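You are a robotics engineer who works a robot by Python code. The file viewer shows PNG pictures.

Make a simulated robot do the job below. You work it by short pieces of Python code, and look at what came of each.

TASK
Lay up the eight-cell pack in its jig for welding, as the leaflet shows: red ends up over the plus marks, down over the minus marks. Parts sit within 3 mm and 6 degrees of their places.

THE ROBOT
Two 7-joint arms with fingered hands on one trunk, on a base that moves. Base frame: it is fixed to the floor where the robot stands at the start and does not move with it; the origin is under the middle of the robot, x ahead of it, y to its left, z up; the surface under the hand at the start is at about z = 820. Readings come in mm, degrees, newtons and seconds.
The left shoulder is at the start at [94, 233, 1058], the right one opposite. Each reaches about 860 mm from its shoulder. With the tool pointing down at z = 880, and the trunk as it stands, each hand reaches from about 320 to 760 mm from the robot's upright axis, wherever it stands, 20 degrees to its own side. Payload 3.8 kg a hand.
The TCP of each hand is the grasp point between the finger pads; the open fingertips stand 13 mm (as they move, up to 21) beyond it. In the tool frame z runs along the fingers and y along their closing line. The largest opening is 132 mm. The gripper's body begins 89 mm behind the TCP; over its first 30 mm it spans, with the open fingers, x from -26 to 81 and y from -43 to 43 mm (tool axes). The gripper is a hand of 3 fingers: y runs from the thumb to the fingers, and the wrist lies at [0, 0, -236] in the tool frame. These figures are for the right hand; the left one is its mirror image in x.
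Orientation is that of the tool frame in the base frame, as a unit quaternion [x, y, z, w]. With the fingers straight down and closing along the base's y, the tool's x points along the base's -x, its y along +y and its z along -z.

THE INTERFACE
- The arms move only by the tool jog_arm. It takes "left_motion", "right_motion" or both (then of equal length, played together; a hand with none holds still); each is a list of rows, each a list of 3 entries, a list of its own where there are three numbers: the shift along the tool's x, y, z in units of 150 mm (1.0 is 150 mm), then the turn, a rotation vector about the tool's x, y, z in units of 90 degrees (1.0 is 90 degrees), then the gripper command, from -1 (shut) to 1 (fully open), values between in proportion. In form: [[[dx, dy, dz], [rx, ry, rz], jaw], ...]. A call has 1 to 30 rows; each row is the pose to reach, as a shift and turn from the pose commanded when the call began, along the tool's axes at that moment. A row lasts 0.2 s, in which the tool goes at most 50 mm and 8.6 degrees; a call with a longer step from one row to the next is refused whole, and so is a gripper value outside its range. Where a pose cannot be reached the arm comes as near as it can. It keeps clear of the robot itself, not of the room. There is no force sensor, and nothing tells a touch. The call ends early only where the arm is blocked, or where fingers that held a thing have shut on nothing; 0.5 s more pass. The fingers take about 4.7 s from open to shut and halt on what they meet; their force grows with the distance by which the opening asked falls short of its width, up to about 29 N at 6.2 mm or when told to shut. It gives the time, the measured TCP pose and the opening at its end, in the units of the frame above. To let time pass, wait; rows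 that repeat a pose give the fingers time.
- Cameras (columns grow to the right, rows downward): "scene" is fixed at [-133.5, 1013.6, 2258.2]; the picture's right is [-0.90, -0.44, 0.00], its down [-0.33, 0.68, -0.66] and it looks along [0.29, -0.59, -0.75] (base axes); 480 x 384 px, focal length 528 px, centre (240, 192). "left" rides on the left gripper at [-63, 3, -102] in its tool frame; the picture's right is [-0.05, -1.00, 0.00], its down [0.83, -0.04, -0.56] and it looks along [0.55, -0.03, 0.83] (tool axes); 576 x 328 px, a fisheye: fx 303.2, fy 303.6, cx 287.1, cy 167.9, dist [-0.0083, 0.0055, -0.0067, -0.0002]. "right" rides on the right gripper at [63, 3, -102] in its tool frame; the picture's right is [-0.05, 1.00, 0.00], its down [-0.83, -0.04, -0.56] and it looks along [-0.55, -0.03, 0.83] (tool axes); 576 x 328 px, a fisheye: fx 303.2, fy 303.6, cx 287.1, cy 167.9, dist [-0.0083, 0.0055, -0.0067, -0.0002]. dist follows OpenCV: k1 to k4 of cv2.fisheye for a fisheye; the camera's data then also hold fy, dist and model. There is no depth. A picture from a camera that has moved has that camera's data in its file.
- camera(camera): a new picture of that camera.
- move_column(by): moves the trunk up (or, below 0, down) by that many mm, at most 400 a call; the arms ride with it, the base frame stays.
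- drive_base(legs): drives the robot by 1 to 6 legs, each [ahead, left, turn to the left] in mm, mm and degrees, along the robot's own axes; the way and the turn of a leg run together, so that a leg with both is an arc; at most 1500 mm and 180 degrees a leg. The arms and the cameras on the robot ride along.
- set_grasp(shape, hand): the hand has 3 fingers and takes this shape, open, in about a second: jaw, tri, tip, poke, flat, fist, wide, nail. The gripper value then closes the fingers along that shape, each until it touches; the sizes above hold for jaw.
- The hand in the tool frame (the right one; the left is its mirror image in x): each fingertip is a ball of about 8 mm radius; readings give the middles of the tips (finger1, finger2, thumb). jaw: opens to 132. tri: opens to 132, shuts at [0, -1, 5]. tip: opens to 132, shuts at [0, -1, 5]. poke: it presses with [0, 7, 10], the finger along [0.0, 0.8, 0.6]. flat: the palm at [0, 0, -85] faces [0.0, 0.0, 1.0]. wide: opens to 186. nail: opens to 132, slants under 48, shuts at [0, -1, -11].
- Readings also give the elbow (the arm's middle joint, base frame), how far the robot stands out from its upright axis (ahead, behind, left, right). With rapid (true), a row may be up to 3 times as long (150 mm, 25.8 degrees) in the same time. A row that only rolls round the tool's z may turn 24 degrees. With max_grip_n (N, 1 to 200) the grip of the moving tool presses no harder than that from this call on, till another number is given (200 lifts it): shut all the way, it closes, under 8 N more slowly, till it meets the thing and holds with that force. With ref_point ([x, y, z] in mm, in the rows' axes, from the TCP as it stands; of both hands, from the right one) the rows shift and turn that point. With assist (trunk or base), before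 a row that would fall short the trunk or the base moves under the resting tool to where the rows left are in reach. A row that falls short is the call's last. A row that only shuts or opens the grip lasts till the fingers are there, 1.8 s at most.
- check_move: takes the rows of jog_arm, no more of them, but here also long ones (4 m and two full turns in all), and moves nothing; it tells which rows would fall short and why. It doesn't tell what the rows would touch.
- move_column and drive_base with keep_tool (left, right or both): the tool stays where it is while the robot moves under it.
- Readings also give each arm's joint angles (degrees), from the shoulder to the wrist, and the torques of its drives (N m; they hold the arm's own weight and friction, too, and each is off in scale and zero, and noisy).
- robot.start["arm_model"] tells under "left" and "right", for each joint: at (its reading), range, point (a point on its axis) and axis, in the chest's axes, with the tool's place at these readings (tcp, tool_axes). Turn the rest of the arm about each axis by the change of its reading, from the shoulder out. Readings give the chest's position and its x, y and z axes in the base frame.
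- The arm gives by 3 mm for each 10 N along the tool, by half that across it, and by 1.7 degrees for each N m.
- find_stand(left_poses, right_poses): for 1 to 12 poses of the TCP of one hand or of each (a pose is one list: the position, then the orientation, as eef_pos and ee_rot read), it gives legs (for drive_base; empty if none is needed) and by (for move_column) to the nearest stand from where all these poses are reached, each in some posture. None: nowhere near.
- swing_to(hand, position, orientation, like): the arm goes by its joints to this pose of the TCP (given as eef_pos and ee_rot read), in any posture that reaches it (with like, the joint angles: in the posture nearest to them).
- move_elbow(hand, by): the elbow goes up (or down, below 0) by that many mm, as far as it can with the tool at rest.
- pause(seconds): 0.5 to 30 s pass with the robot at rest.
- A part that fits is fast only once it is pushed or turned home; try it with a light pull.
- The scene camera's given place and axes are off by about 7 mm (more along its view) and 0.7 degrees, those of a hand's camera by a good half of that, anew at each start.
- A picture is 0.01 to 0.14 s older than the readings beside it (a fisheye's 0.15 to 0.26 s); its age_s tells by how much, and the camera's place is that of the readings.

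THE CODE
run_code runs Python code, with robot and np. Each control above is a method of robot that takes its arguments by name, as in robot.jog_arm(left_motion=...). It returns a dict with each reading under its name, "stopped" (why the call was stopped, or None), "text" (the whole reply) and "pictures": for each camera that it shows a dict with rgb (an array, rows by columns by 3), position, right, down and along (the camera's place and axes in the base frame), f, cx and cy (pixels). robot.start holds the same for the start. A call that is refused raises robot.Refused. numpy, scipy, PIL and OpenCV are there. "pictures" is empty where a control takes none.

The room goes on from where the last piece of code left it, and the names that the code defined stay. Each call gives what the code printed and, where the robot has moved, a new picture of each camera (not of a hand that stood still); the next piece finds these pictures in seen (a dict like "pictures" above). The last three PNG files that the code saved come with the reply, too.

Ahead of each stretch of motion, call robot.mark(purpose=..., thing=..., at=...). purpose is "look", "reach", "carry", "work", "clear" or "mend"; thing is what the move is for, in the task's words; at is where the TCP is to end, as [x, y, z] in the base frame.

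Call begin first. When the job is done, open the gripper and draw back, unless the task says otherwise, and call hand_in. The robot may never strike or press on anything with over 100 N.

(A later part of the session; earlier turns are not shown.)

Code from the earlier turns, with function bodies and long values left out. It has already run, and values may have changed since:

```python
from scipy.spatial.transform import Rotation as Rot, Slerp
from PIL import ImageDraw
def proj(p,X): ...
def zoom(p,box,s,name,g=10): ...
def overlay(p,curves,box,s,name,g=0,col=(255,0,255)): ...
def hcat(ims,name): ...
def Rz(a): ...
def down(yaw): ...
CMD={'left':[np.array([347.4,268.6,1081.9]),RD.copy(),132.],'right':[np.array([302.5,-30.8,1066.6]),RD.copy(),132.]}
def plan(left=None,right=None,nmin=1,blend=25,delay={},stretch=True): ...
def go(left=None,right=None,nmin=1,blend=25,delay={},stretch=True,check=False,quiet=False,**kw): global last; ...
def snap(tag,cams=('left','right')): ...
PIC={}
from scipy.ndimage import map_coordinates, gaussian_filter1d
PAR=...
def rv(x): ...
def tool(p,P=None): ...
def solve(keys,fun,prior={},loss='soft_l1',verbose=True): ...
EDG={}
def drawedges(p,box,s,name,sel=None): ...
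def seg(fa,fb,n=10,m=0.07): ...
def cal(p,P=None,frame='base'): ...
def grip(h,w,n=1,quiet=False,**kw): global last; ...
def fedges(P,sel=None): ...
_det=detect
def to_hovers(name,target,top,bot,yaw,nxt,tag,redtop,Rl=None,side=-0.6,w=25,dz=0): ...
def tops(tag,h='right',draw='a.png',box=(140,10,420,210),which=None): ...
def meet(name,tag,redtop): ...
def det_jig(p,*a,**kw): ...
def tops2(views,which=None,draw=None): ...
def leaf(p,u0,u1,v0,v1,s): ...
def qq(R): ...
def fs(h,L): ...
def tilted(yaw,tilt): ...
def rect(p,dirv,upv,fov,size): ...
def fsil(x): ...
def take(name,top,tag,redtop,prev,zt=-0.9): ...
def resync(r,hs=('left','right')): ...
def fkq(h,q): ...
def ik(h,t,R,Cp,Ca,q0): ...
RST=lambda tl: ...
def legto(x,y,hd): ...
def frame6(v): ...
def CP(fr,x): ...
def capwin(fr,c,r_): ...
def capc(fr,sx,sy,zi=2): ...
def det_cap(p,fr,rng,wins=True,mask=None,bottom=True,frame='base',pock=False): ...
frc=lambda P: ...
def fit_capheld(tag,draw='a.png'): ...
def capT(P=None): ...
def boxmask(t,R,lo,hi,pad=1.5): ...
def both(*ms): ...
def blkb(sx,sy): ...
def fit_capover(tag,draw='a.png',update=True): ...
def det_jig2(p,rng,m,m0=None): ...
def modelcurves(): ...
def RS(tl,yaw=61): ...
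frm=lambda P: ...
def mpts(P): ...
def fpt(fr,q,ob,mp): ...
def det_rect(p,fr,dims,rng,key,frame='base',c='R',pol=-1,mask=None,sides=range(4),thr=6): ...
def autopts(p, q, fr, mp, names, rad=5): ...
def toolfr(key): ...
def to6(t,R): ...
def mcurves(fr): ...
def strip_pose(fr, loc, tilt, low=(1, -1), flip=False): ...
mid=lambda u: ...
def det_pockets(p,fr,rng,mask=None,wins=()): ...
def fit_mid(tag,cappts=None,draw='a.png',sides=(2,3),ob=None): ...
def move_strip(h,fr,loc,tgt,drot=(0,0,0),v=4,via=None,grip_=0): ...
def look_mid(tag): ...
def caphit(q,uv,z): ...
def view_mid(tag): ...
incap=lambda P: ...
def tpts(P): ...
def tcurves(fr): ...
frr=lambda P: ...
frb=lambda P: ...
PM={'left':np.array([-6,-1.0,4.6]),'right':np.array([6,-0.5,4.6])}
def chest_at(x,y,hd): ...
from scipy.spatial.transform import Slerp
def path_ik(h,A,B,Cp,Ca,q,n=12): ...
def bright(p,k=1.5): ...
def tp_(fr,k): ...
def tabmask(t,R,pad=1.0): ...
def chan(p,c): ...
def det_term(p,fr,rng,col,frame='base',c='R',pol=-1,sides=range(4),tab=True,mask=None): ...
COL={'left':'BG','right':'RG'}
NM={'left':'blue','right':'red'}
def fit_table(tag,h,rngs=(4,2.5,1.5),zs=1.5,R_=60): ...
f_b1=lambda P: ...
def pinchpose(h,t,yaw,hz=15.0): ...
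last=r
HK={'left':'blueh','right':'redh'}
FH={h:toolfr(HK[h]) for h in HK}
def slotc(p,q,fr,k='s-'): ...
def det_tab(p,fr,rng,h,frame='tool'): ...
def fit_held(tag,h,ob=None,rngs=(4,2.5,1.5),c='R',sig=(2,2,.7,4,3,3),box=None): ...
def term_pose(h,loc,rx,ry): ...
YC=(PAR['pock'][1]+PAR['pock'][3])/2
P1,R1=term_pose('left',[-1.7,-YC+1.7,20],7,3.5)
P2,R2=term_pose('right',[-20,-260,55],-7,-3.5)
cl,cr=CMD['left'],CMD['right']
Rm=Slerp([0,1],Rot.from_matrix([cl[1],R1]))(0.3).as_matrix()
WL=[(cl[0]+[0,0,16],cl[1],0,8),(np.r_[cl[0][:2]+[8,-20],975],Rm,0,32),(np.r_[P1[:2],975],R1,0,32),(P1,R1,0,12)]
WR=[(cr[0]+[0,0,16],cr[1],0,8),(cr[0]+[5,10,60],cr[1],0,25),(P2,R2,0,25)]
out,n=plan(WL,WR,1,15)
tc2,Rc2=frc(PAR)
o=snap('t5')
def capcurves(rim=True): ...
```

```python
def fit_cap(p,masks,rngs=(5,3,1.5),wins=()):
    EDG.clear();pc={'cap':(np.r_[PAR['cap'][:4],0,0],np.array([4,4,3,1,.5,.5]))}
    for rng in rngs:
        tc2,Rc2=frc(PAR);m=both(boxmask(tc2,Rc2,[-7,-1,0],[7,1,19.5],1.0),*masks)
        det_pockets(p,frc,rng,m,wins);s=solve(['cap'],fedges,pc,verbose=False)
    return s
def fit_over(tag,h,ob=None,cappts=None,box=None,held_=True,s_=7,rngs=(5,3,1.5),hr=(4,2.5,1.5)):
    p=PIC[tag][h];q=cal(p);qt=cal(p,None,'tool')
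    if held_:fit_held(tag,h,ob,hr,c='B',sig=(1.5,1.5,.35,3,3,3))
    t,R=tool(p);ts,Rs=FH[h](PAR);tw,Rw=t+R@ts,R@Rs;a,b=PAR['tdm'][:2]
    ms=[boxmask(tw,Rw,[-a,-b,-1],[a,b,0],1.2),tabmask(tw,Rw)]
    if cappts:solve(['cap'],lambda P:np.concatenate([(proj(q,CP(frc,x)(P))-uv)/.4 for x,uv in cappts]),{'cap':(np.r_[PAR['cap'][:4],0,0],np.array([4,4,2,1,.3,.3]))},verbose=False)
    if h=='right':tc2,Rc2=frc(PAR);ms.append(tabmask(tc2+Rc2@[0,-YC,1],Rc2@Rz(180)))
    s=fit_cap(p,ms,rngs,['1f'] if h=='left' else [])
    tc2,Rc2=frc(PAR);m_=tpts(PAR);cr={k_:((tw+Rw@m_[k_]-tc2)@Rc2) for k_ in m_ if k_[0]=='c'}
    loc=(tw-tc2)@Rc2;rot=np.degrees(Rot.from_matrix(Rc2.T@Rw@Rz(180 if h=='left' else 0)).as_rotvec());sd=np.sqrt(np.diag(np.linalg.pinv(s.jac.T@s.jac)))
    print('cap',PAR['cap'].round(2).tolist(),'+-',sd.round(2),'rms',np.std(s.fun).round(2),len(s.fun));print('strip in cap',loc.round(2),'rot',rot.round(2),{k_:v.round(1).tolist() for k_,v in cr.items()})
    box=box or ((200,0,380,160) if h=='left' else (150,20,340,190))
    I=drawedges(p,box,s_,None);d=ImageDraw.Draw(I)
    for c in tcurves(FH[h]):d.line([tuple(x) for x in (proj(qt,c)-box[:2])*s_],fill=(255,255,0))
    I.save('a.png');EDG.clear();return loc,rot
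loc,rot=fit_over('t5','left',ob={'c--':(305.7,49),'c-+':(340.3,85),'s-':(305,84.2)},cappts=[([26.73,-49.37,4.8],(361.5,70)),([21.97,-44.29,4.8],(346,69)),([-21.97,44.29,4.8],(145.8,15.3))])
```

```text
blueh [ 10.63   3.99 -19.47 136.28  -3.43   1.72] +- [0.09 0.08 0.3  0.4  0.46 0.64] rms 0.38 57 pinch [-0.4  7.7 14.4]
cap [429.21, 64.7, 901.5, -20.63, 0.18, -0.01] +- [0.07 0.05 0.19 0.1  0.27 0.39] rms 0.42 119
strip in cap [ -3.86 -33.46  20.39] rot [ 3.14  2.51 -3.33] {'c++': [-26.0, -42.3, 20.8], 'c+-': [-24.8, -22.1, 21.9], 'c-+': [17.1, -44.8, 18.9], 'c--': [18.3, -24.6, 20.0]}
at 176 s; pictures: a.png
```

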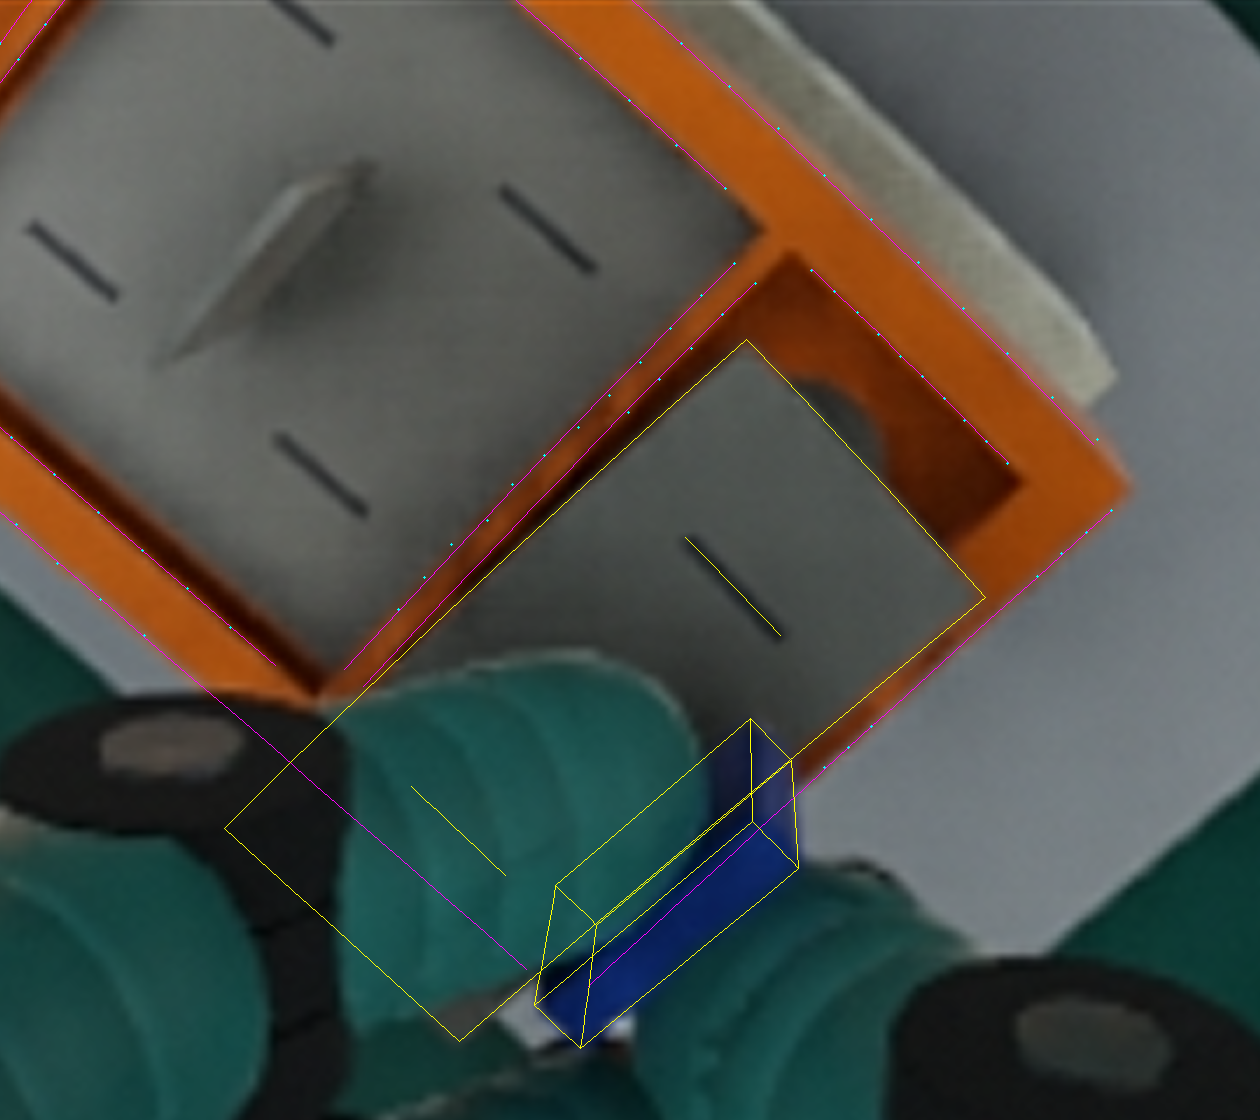

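```python
move_strip('left',FH['left'],loc,[-1.5,-YC+1.5,9.0],np.array([7,3.5,0])-rot,v=5)
o=snap('t6',('left',));loc,rot=fit_over('t6','left');print(last['left_fingertips'])
```

```text
blueh [ 10.56   3.91 -19.28 136.47  -3.43   2.67] +- [0.09 0.08 0.3  0.33 0.45 0.59] rms 0.35 58 pinch [-0.2  7.8 14.1]
cap [428.68, 64.63, 900.22, -20.37, 0.27, 0.04] +- [0.07 0.06 0.18 0.12 0.31 0.37] rms 0.4 106
strip in cap [ -1.29 -32.84  10.64] rot [ 6.21  4.33 -0.08] {'c++': [-22.9, -43.0, 11.2], 'c+-': [-22.8, -22.8, 13.4], 'c-+': [20.2, -42.8, 7.9], 'c--': [20.3, -22.7, 10.1]}
[[-11.7, 7.7, 5.5], [11.0, 3.2, 3.6], [-0.1, -6.1, 2.7]]
at 177 s; pictures: scene, left, a.png
```

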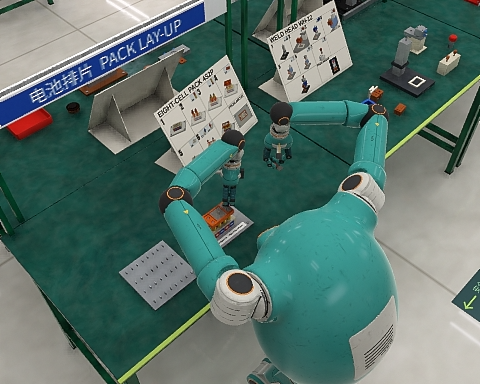

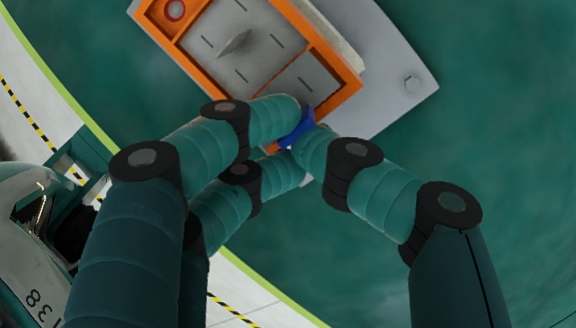

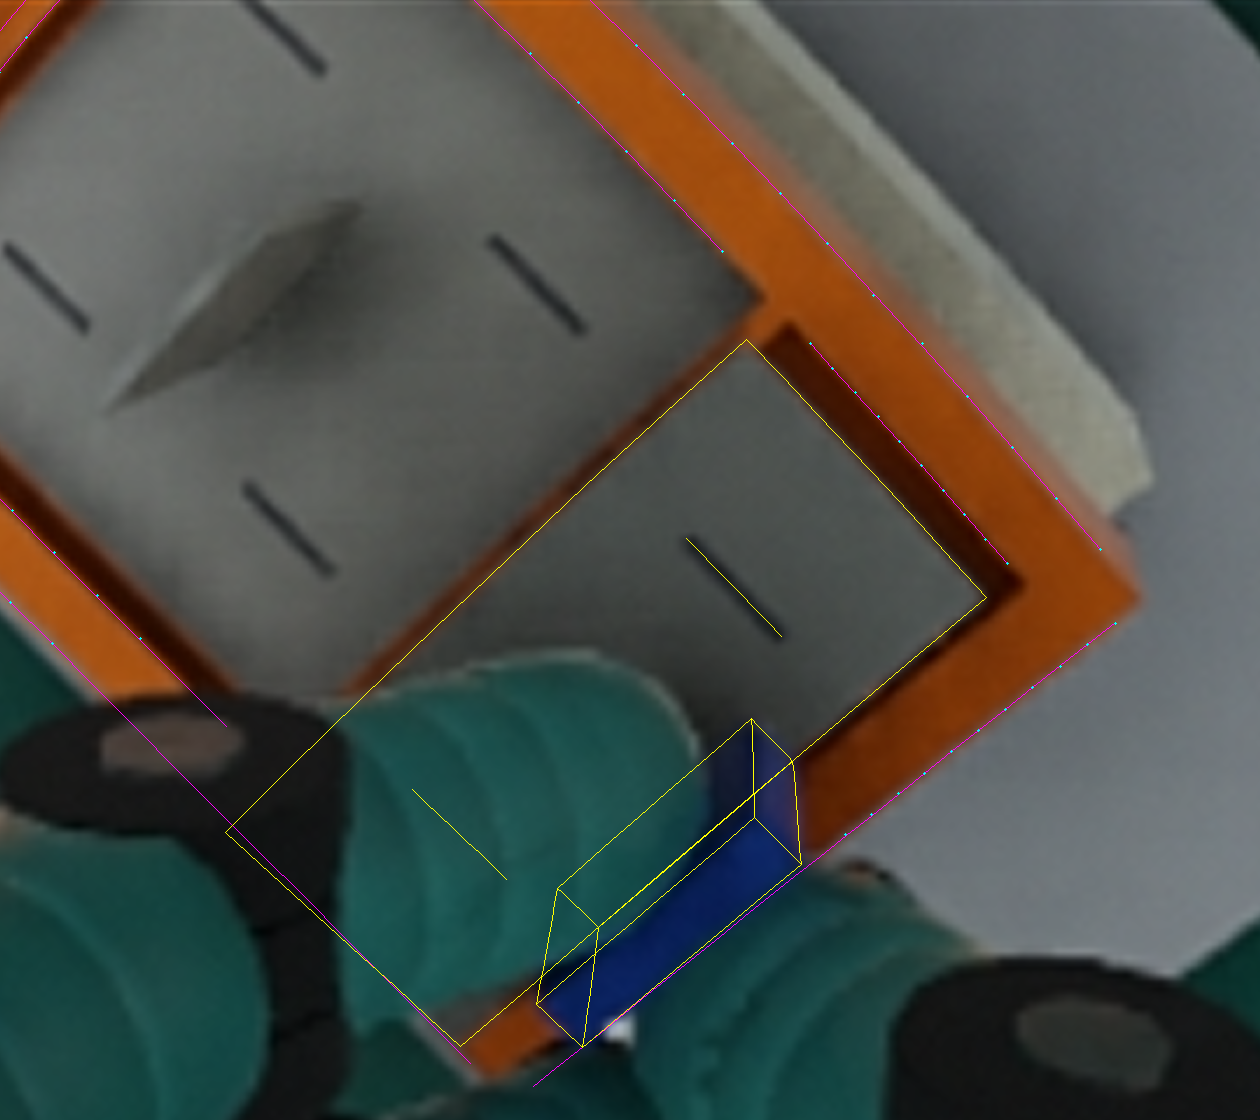

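```python
move_strip('left',FH['left'],loc,[-0.8,-YC+0.7,6.3],v=3)
o=snap('t7',('left',));loc,rot=fit_over('t7','left');print(last['left_fingertips'],np.array(last['left_eef_pos'])-CMD['left'][0])
```

```text
blueh [ 10.59   3.93 -19.25 136.28  -3.37   2.55] +- [0.09 0.08 0.29 0.33 0.45 0.59] rms 0.37 58 pinch [-0.2  7.8 14.1]
cap [429.35, 64.71, 900.26, -20.47, -0.02, 0.1] +- [0.07 0.05 0.17 0.11 0.25 0.36] rms 0.4 113
strip in cap [ -1.08 -33.33   6.49] rot [ 6.64  4.23 -0.19] {'c++': [-22.7, -43.4, 6.9], 'c+-': [-22.5, -23.3, 9.3], 'c-+': [20.4, -43.4, 3.7], 'c--': [20.5, -23.3, 6.1]}
[[-11.7, 7.7, 5.5], [11.0, 3.2, 3.6], [-0.1, -6.1, 2.7]] [-0.48381445 -0.85991468  1.50385984]
at 178 s; pictures: scene, left, a.png
```

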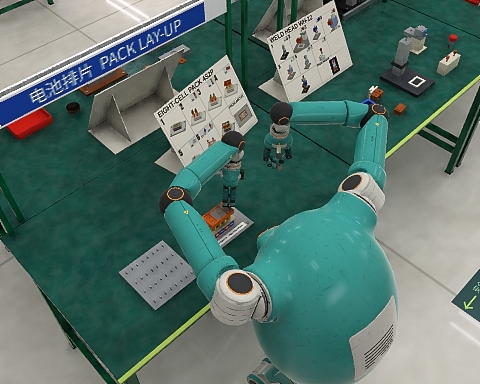

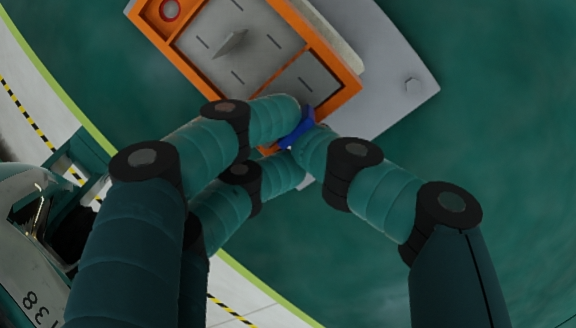

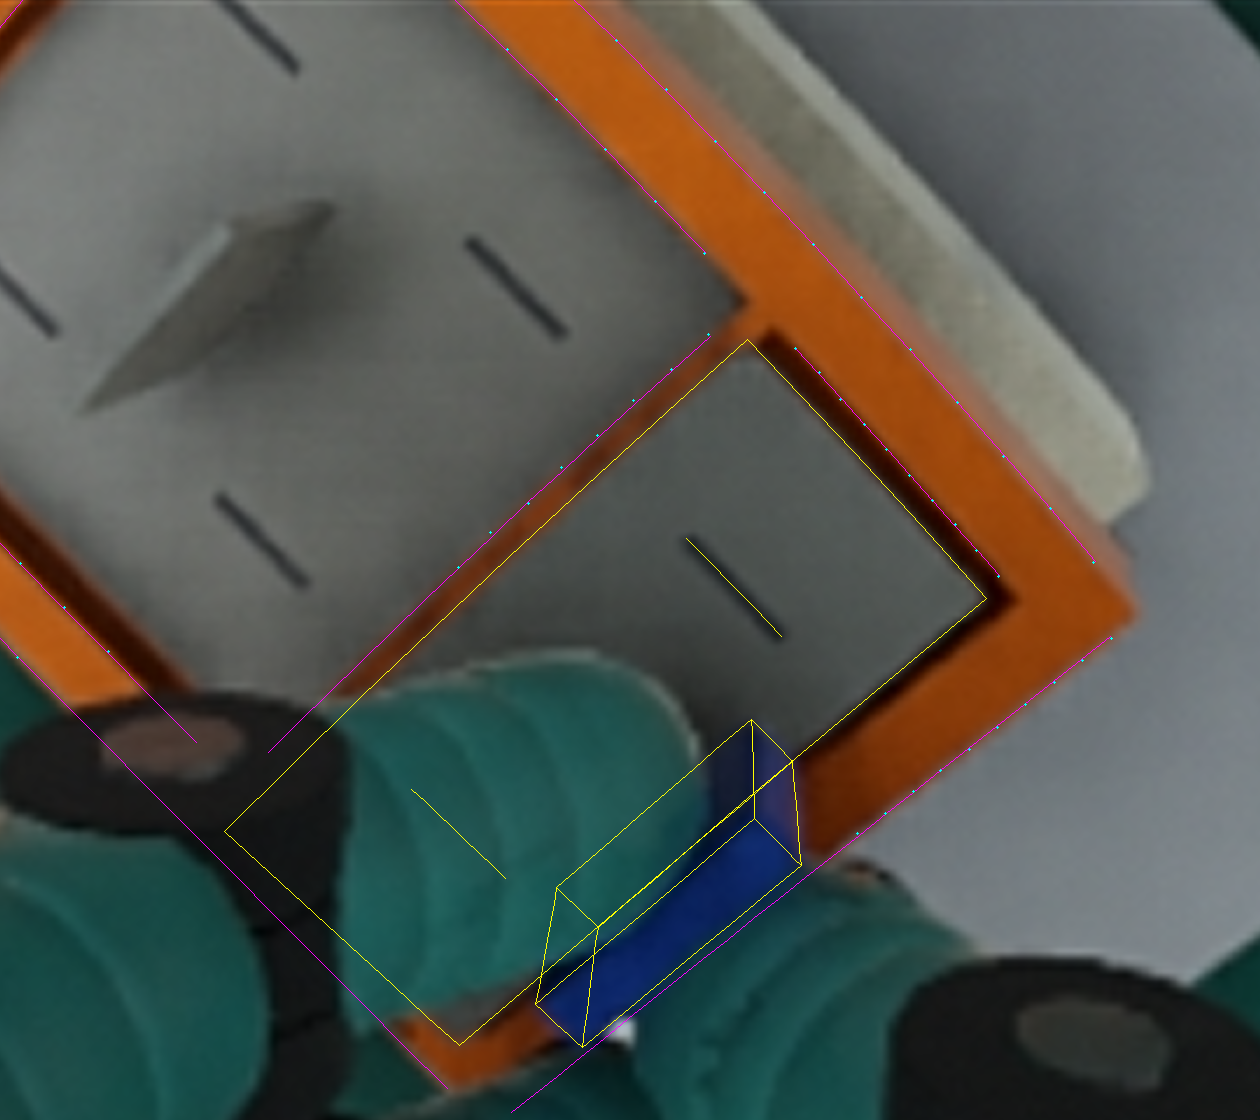

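```python
move_strip('left',FH['left'],loc,[0.6,-34.3,3.6],v=2,via=[0.6,-34.3,6.2])
o=snap('t8',('left',));loc,rot=fit_over('t8','left');print(last['left_fingertips'],np.array(last['left_eef_pos'])-CMD['left'][0])
```

```text
blueh [ 11.53   4.47 -19.2  137.09  -0.65  -1.86] +- [0.09 0.08 0.28 0.36 0.48 0.66] rms 0.64 58 pinch [-0.1  7.6 14.7]
cap [429.69, 65.22, 900.57, -19.94, 0.09, 0.2] +- [0.07 0.05 0.16 0.11 0.24 0.35] rms 0.42 116
strip in cap [  0.38 -33.24   3.84] rot [11.59  2.64 -0.26] {'c++': [-21.3, -43.1, 2.8], 'c+-': [-21.1, -23.3, 6.9], 'c-+': [21.9, -43.1, 0.8], 'c--': [22.1, -23.3, 4.9]}
[[-11.7, 7.7, 5.5], [11.0, 3.2, 3.6], [-0.8, -7.0, 3.7]] [-0.21693678  0.33703116  2.29466052]
at 179 s; pictures: scene, a.png
```

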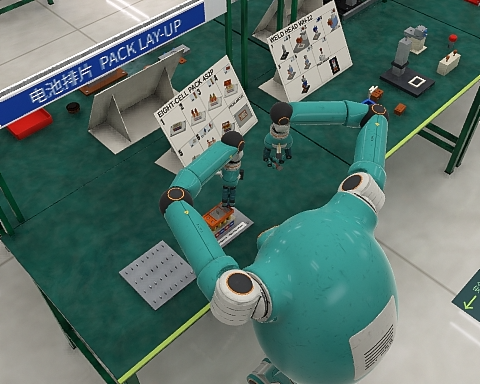

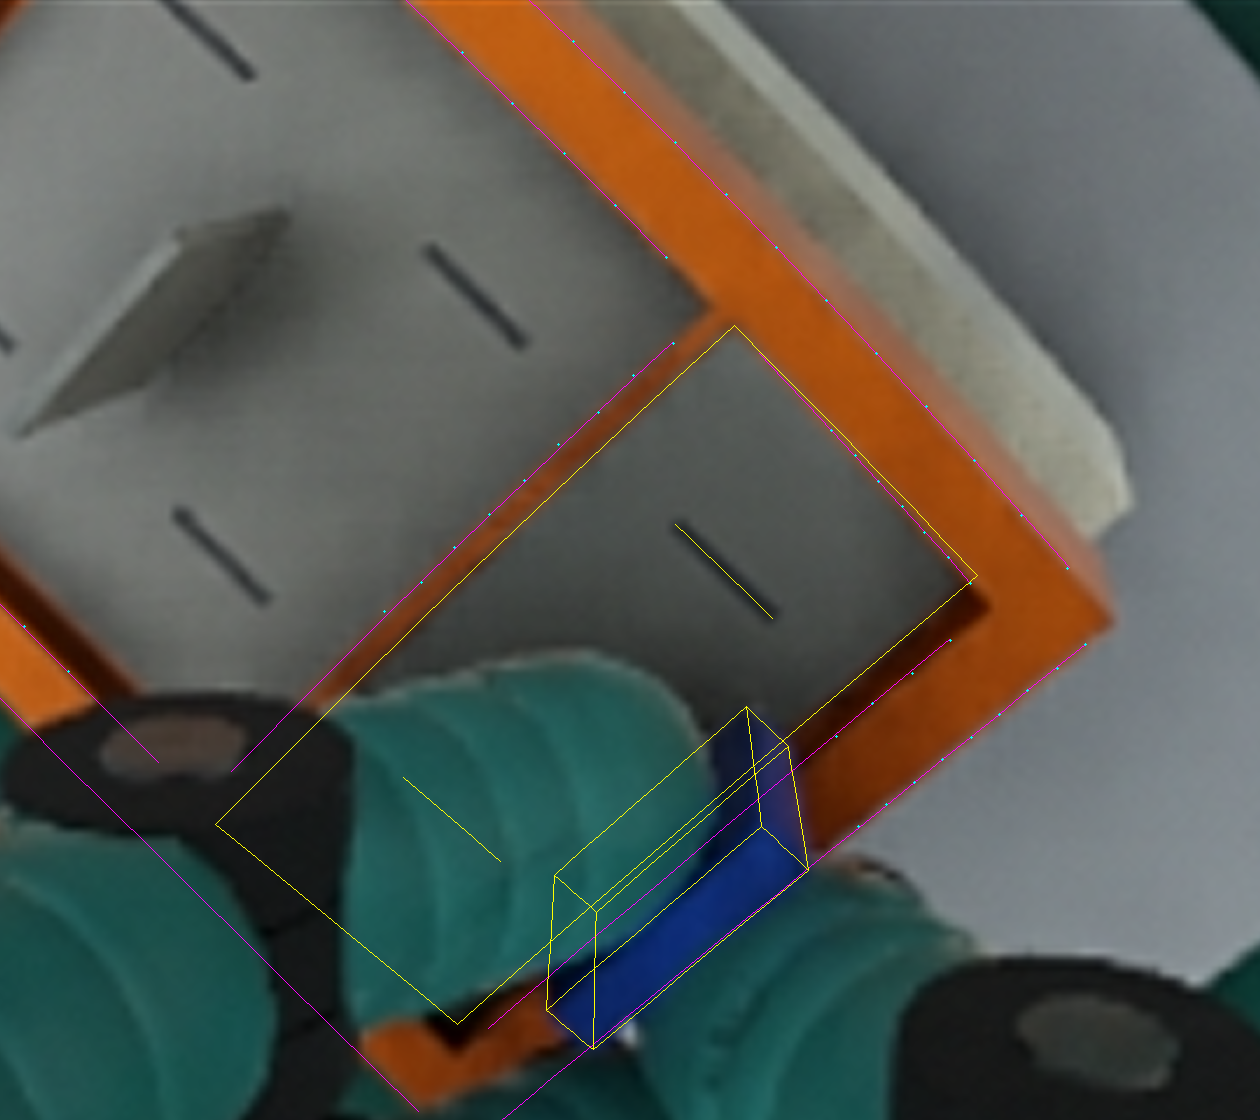

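```python
move_strip('left',FH['left'],loc,loc+[-0.2,-1.6,0.3],v=2)
o=snap('t9',('left',));loc,rot=fit_over('t9','left');print(last['left_fingertips'],np.array(last['left_eef_pos'])-CMD['left'][0])
```

```text
blueh [ 1.1640e+01  4.9400e+00 -1.9130e+01  1.3892e+02  8.0000e-02 -3.2500e+00] +- [0.09 0.08 0.28 0.36 0.48 0.68] rms 0.58 58 pinch [-0.3  7.6 14.8]
cap [429.19, 64.95, 901.41, -19.5, 0.51, 0.4] +- [0.07 0.05 0.16 0.11 0.24 0.37] rms 0.51 119
strip in cap [  0.27 -33.79   3.46] rot [12.82  1.61  1.04] {'c++': [-21.2, -44.1, 1.8], 'c+-': [-21.5, -24.4, 6.3], 'c-+': [22.0, -43.2, 0.7], 'c--': [21.7, -23.5, 5.1]}
[[-11.7, 7.7, 5.5], [11.0, 3.2, 3.6], [-0.8, -7.0, 3.7]] [0.01563303 0.17342262 1.49445885]
at 179 s; pictures: scene, a.png
```

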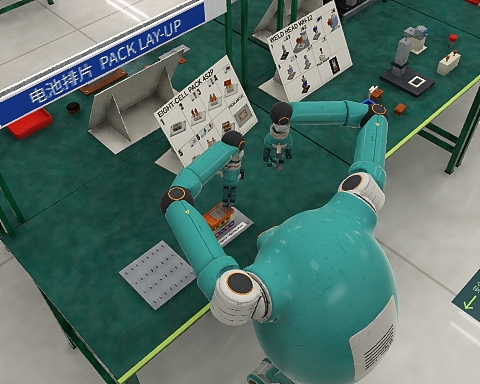

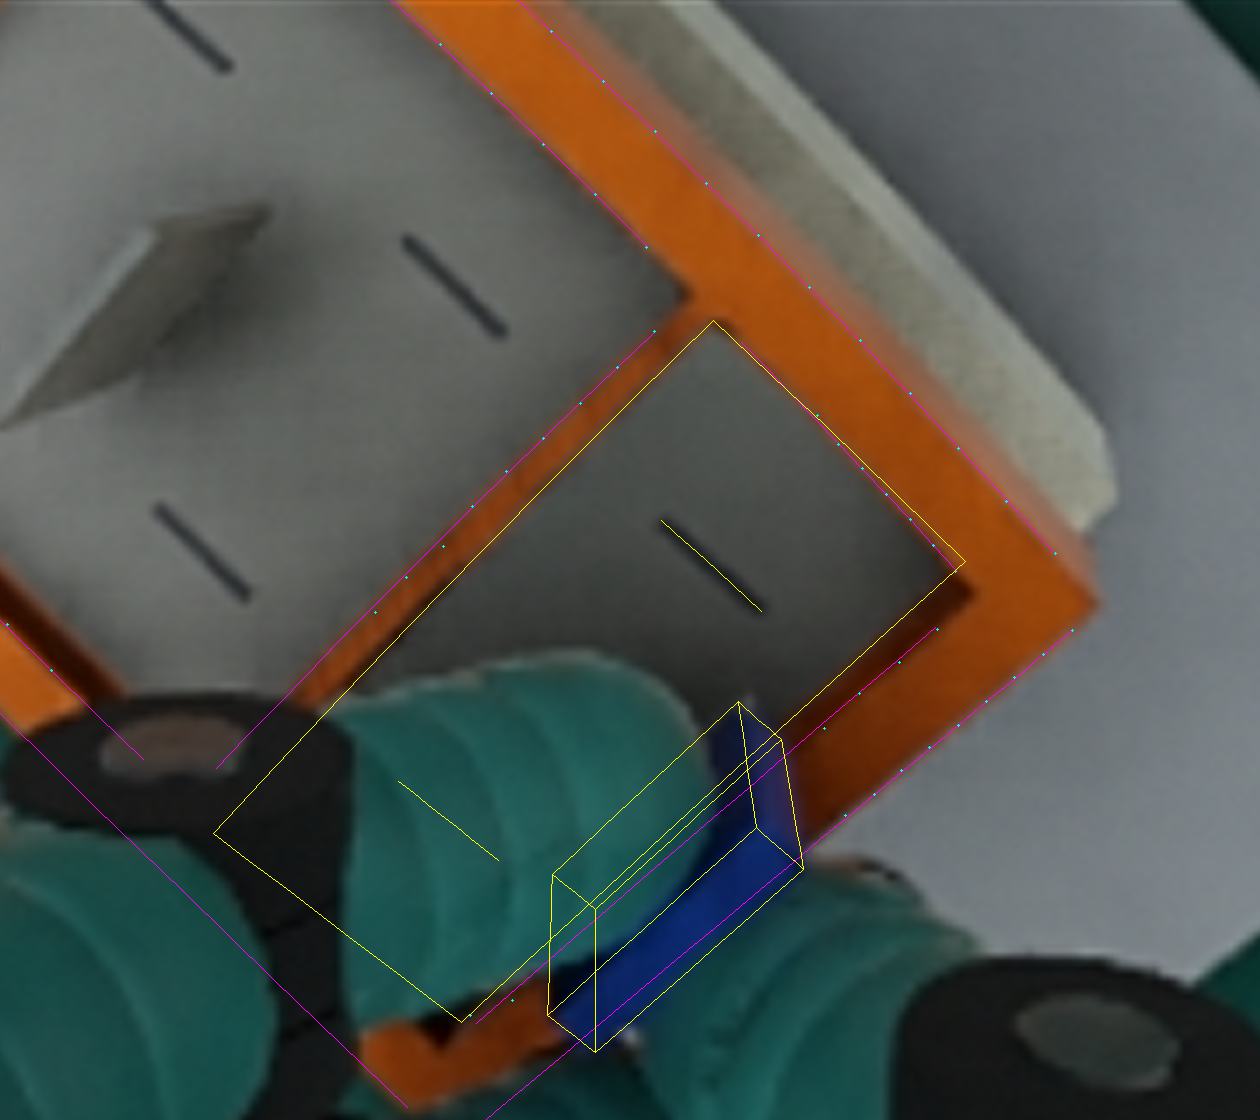

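```python
hcat([zoom(bright(PIC[t]['left'],2.0),(275,30,355,125),8,None,0) for t in('t7','t8','t9')],'a.png')
for t in('t7','t8','t9'):print(PIC[t]['left']['read']['left_joint torques'],PIC[t]['left']['read']['left_eef_pos'],PIC[t]['left']['cmd'][0].round(1))
```

```text
[15.6, 4.59, 6.0, -0.38, -0.03, 0.17, 0.03] [408.7, 22.0, 924.8] [409.2  22.9 923.3]
[15.47, 5.8, 5.82, -0.64, -0.24, 0.16, -0.01] [410.2, 21.7, 922.7] [410.4  21.4 920.4]
[16.02, 4.94, 6.28, -0.71, -0.08, 0.05, 0.03] [409.7, 20.1, 922.2] [409.7  19.9 920.7]
at 179 s; pictures: a.png
```

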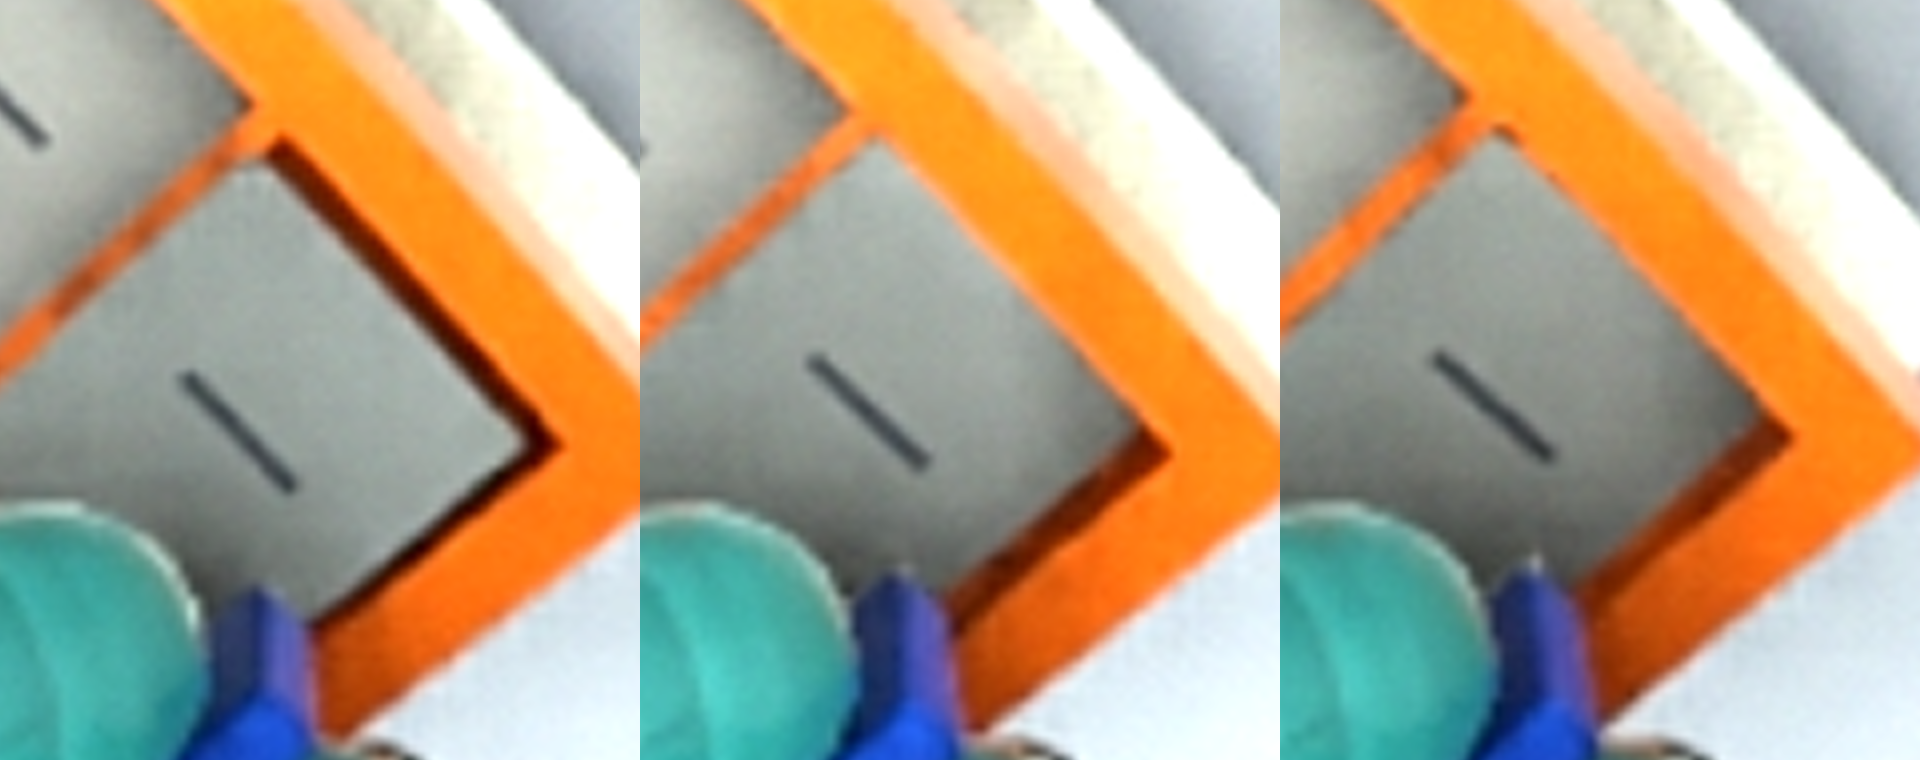

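```python
def pivot(h,pt,drot,shift=(0,0,0),v=3,nmin=2):
    t0,R0=CMD[h][:2];ts,Rs=FH[h](PAR);x=ts+Rs@np.array(pt,float);tc2,Rc2=frc(PAR);R=Rc2@rv(drot)@Rc2.T@R0
    return go(**{h:[(t0+R0@x+Rc2@np.array(shift,float)-R@x,R,0,v)]},blend=0,quiet=True,nmin=nmin)
pivot('left',[0,10.1,-1],[-7,-1.5,-0.5],[-0.3,0,0],nmin=3)
o=snap('t10',('left',));loc,rot=fit_over('t10','left');print(last['left_fingertips'],np.array(last['left_eef_pos'])-CMD['left'][0])
```

```text
blueh [ 11.2    4.62 -19.35 137.24  -0.35  -1.08] +- [0.09 0.08 0.3  0.37 0.47 0.66] rms 0.62 58 pinch [-0.3  7.5 14.8]
cap [429.83, 65.88, 899.91, -20.35, -0.74, 0.24] +- [0.06 0.05 0.14 0.11 0.23 0.35] rms 0.5 124
strip in cap [  0.39 -34.31   2.96] rot [ 5.21  2.14 -0.16] {'c++': [-21.2, -44.4, 2.9], 'c+-': [-21.2, -24.2, 4.7], 'c-+': [21.9, -44.4, 1.2], 'c--': [22.0, -24.3, 3.1]}
[[-11.7, 7.7, 5.5], [11.0, 3.2, 3.6], [-0.8, -7.0, 3.7]] [0.88607387 1.79410767 1.50015574]
at 180 s; pictures: scene, left, a.png
```

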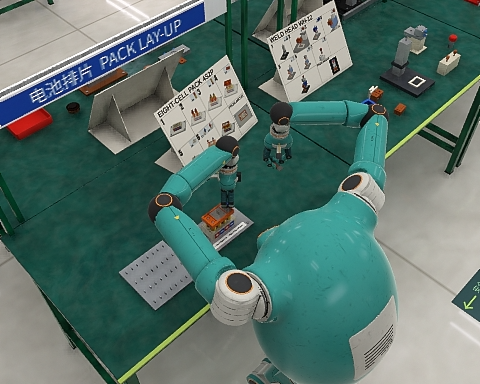

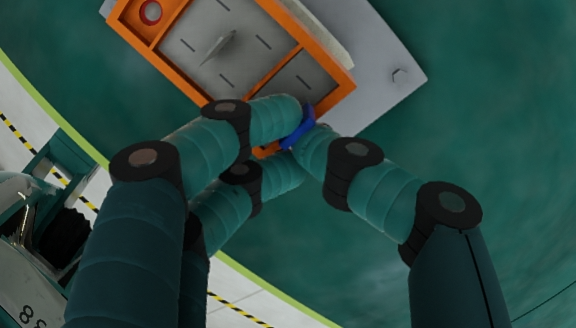

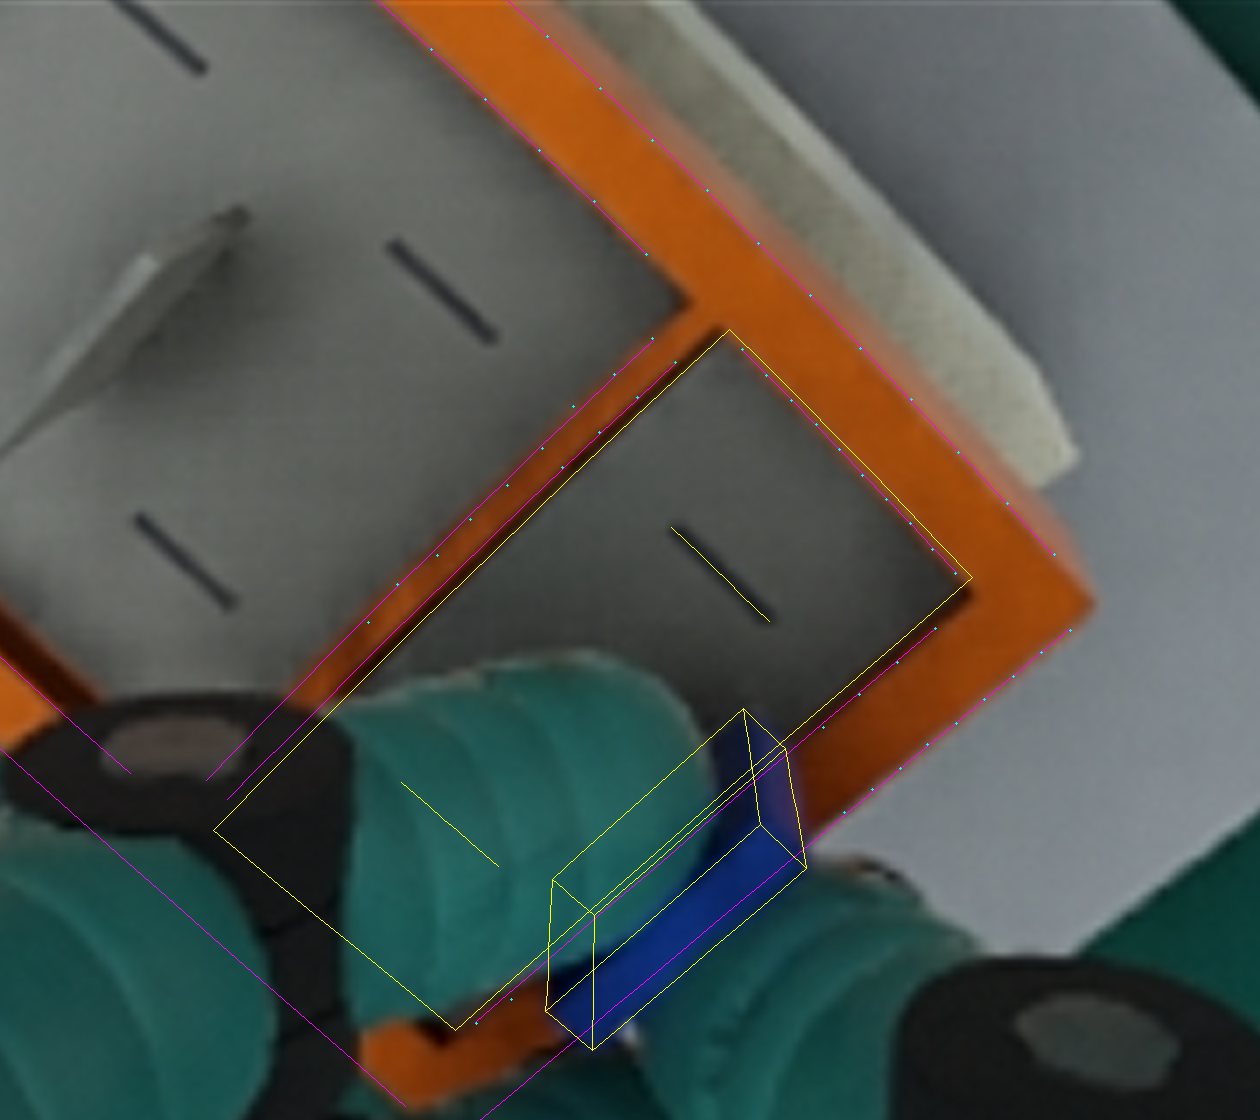

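```python
robot.mark(purpose='clear',thing='blue terminal strip',at=[float(x) for x in CMD['left'][0]+[0,0,45]])
grip('left',12)
go(left=[(CMD['left'][0]+[0,0,45],CMD['left'][1],12,18)])
o=snap('t11',('left',));p=o['left']
def seated(sg,d=(0,0,0)): return lambda P:(lambda t,R:(t+R@(np.array([0,sg*YC,1.0])+d),R@Rz(0 if sg>0 else 180)))(*frc(P))
overlay(bright(cal(p),1.3),capcurves()+tcurves(seated(-1)),(160,0,400,150),6,'a.png',10)
```

```text
left [410.2  23.9 922.4] err [0.5 1.3 1.3] [ 0.18 -0.09 -0.08] w 11.9 [[-11.8, 13.2, 4.9], [12.1, 13.3, 6.0], [0.1, -15.0, 4.0]] q [106.6, 19.5, -75.6, 79.2, -86.3, 92.6, 35.1]
right [ 321.6 -168.6  972.6] err [ 0.3 -0.2 -0.6] [ 0.08 -0.12  0.26] w 0.0 [[12.2, 6.7, 4.8], [-12.1, 3.0, 4.0], [-0.1, -7.4, 2.9]] q [70.9, 80.7, -40.9, 120.9, 90.2, -98.0, 9.2]
t 181.6 stopped None chest [43.4, 251.8, 1151.6]
left [408.6  21.9 969. ] err [-1.1 -0.7  2.9] [ 0.18 -0.09 -0.08] w 12.2 [[-11.8, 13.2, 4.9], [11.9, 13.9, 5.1], [0.1, -15.0, 4.0]] q [110.4, 20.5, -72.8, 78.7, -83.0, 96.2, 35.0]
right [ 321.6 -168.6  972.6] err [ 0.3 -0.2 -0.6] [ 0.08 -0.12  0.26] w 0.0 [[12.0, 5.8, 6.2], [-12.1, 3.0, 4.0], [0.0, -6.8, 3.5]] q [70.9, 80.7, -40.9, 120.9, 90.2, -98.0, 9.2]
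t 182.8 stopped None chest [43.4, 251.9, 1151.6]
at 183 s; pictures: scene, left, a.png
```

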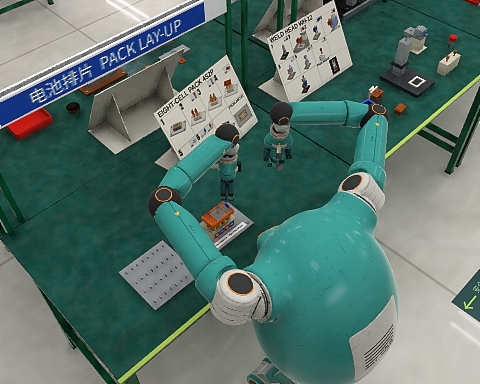

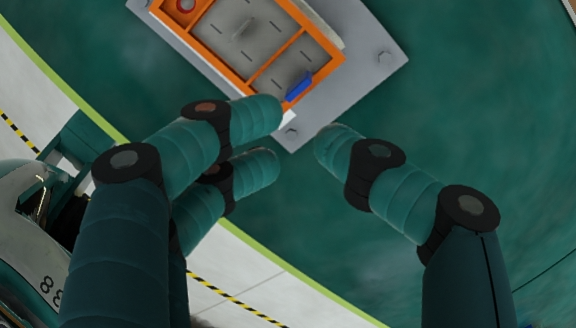

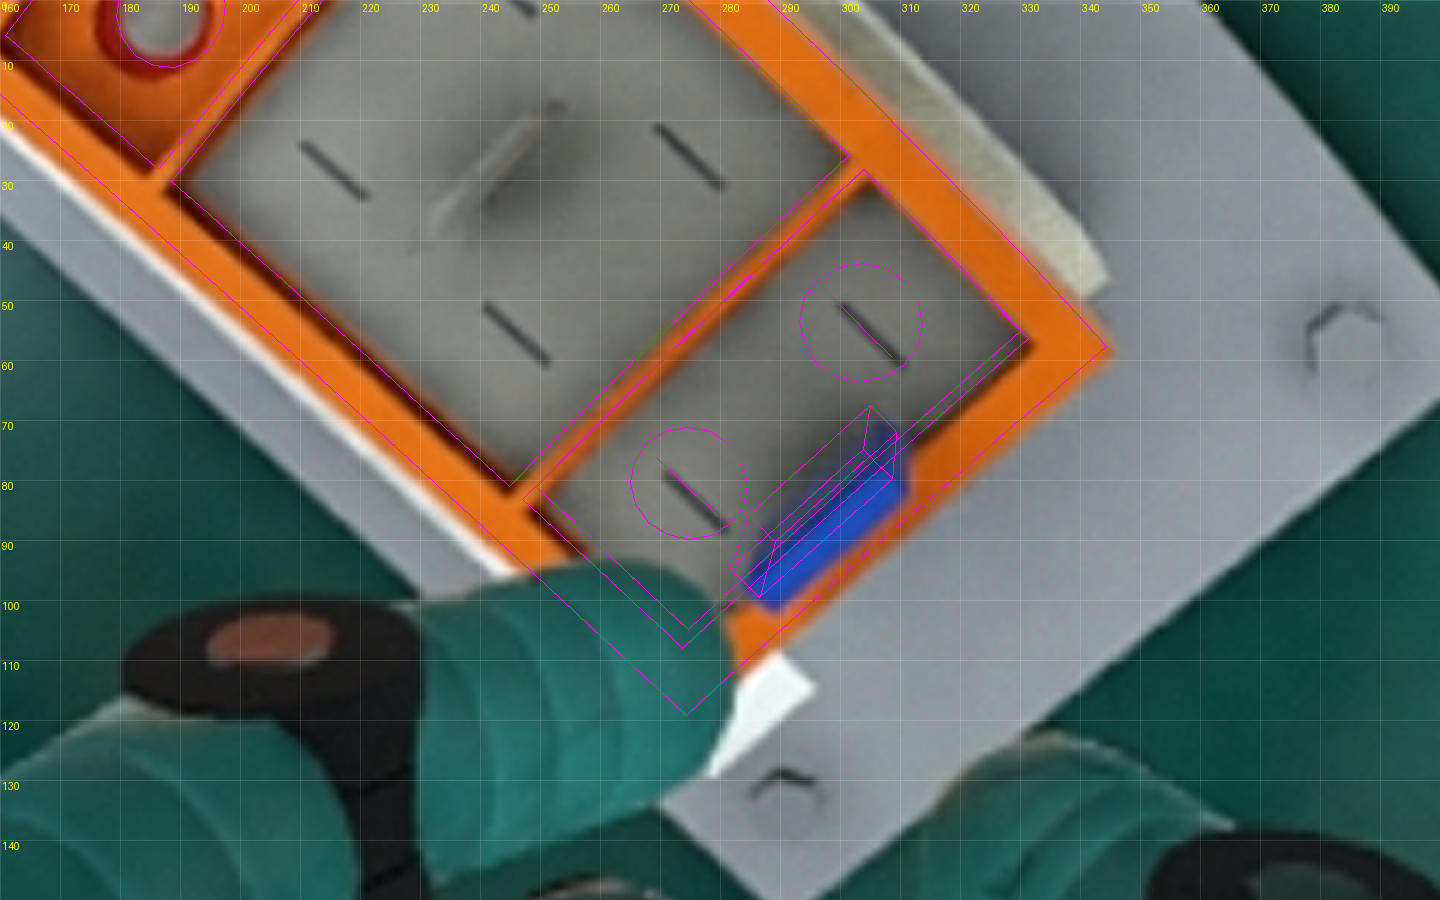

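```python
capdown=np.array([429.3,64.9,900.5,-20.5,0,0])
def incapfr(k): return lambda P:(lambda t,R,a,B:(t+R@a,R@B))(*frc(P),*frame6(P[k]))
def check_seat(p,sg,wins=(),rngs=(4,2.5,1.5),fitcap=True,others=(),slots=('s-','s+')):
    q=cal(p);tw,Rw=seated(sg)(PAR)
    if fitcap:s=fit_cap(p,[tabmask(tw,Rw,2)]+list(others),rngs,wins);print('cap',PAR['cap'].round(2).tolist(),'rms',np.std(s.fun).round(2))
    k='seat%d'%sg;PAR[k]=np.array([0,sg*YC,1,0 if sg>0 else 180,0,0.]);fr=incapfr(k);pr={k:(PAR[k].copy(),np.array([1,1,2,3,6,6.]))};EDG.clear()
    for rng in(3,1.5):
        det_term(p,fr,rng,'RG' if sg>0 else 'BG',sides=());f1=fpt(fr,q,{s_:slotc(p,q,fr,s_) for s_ in slots},tpts);s=solve([k],lambda P:np.r_[f1(P),fedges(P)],pr,verbose=rng<2)
    EDG.clear();return fr
fr=check_seat(p,-1,['1f'])
A=overlay(bright(cal(p),1.3),capcurves()[:4]+tcurves(seated(-1)),(220,0,360,130),6,None,0)
o=snap('t12',('right',));hcat([A,fit_held('t12','right')],'a.png')
```

```text
cap [429.86, 65.42, 903.72, -20.09, 0.44, -0.11] rms 0.41
seat-1 [ 4.6000e-01 -3.4300e+01  1.8100e+00  1.8033e+02  1.5000e-01 -8.0000e-02] +- [0.3  0.21 1.15 0.64 0.65 0.85]
redh [ -0.9   -5.83 -16.69  44.25  -3.94  -1.86] +- [0.2  0.15 0.5  0.48 0.47 0.74] rms 0.34 52 pinch [-0.2  6.5 12.6]
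at 183 s; pictures: a.png
```

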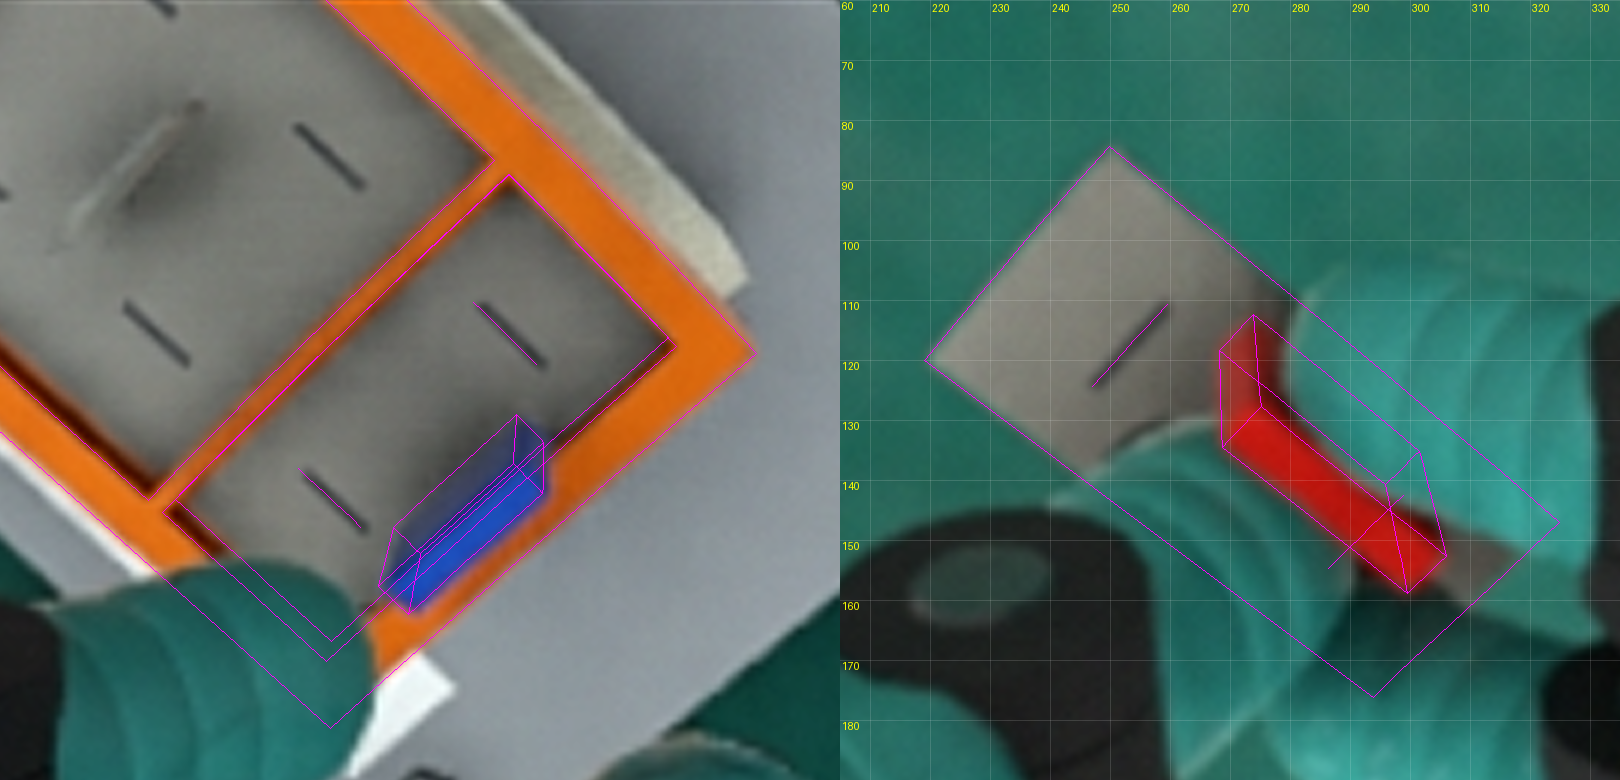

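```python
PAR['cap']=capdown.copy();PAR['cap'][2]=901.5;tc2,Rc2=frc(PAR)
P2,R2=term_pose('right',[1.5,YC-1.5,20],-7,-3.5)
WL=[(tc2+Rc2@[0,270,105],down(40),30)];WR=[(np.r_[P2[:2],972],R2,0,30),(P2,R2,0,12)]
out,n=plan(WL,WR,1,15,{},False)
print([round(np.linalg.norm(a[0]-b[0])) for a,b in zip(out['left'],out['right'])],[((b[0]+b[1]@FH['right'](PAR)[0]-tc2)@Rc2).round()[1:].tolist() for b in out['right']])
r=go(left=WL,right=WR,blend=15,stretch=False,check=True)
if 'every row is in reach' in r['text']:
    robot.mark(purpose='carry',thing='red terminal strip',at=[float(x) for x in P2-[0,0,19]])
    go(left=WL,right=WR,blend=15,stretch=False)
    o=snap('t13');overlay(bright(cal(o['right']),1.3),capcurves(),(130,20,380,220),5.5,'a.png',10)
```

```text
[210, 212, 222, 234, 245, 256, 267, 279, 279, 263, 242, 238, 240, 243] [[-248.0, 55.0], [-222.0, 55.0], [-194.0, 55.0], [-165.0, 54.0], [-137.0, 54.0], [-109.0, 54.0], [-80.0, 54.0], [-52.0, 54.0], [-23.0, 54.0], [5.0, 54.0], [27.0, 51.0], [32.0, 41.0], [32.0, 30.0], [32.0, 20.0]]
14 rows: every row is in reach
left fingertips at the last pose, as now bent (base frame): [[524.0, 336.0, 1002.0], [505.0, 321.0, 1002.0], [533.0, 306.0, 1003.0]]
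right fingertips at the last pose, as now bent (base frame): [[447.0, 111.0, 933.0], [455.0, 88.0, 936.0], [440.0, 94.0, 934.0]]
left [ 523.2  318.6 1006.9] err [-0.7  0.8  0.4] [ 0.04 -0.11  0.24] w 30.1 [[-12.1, 23.4, 5.4], [11.5, 23.5, 4.8], [-0.4, -23.9, 4.1]] q [96.4, 76.3, -64.1, 113.9, -78.4, 94.2, 31.8]
right [446.6  99.3 937.2] err [-0.   1.6 -1.1] [ 0.2   0.15 -0.11] w 0.0 [[12.0, 5.8, 6.2], [-12.1, 3.0, 4.0], [0.0, -6.8, 3.5]] q [98.8, 33.9, -67.7, 100.2, 83.5, -97.0, 39.7]
t 185.9 stopped None chest [43.5, 251.8, 1151.4]
at 186 s; pictures: scene, right, left, a.png
```

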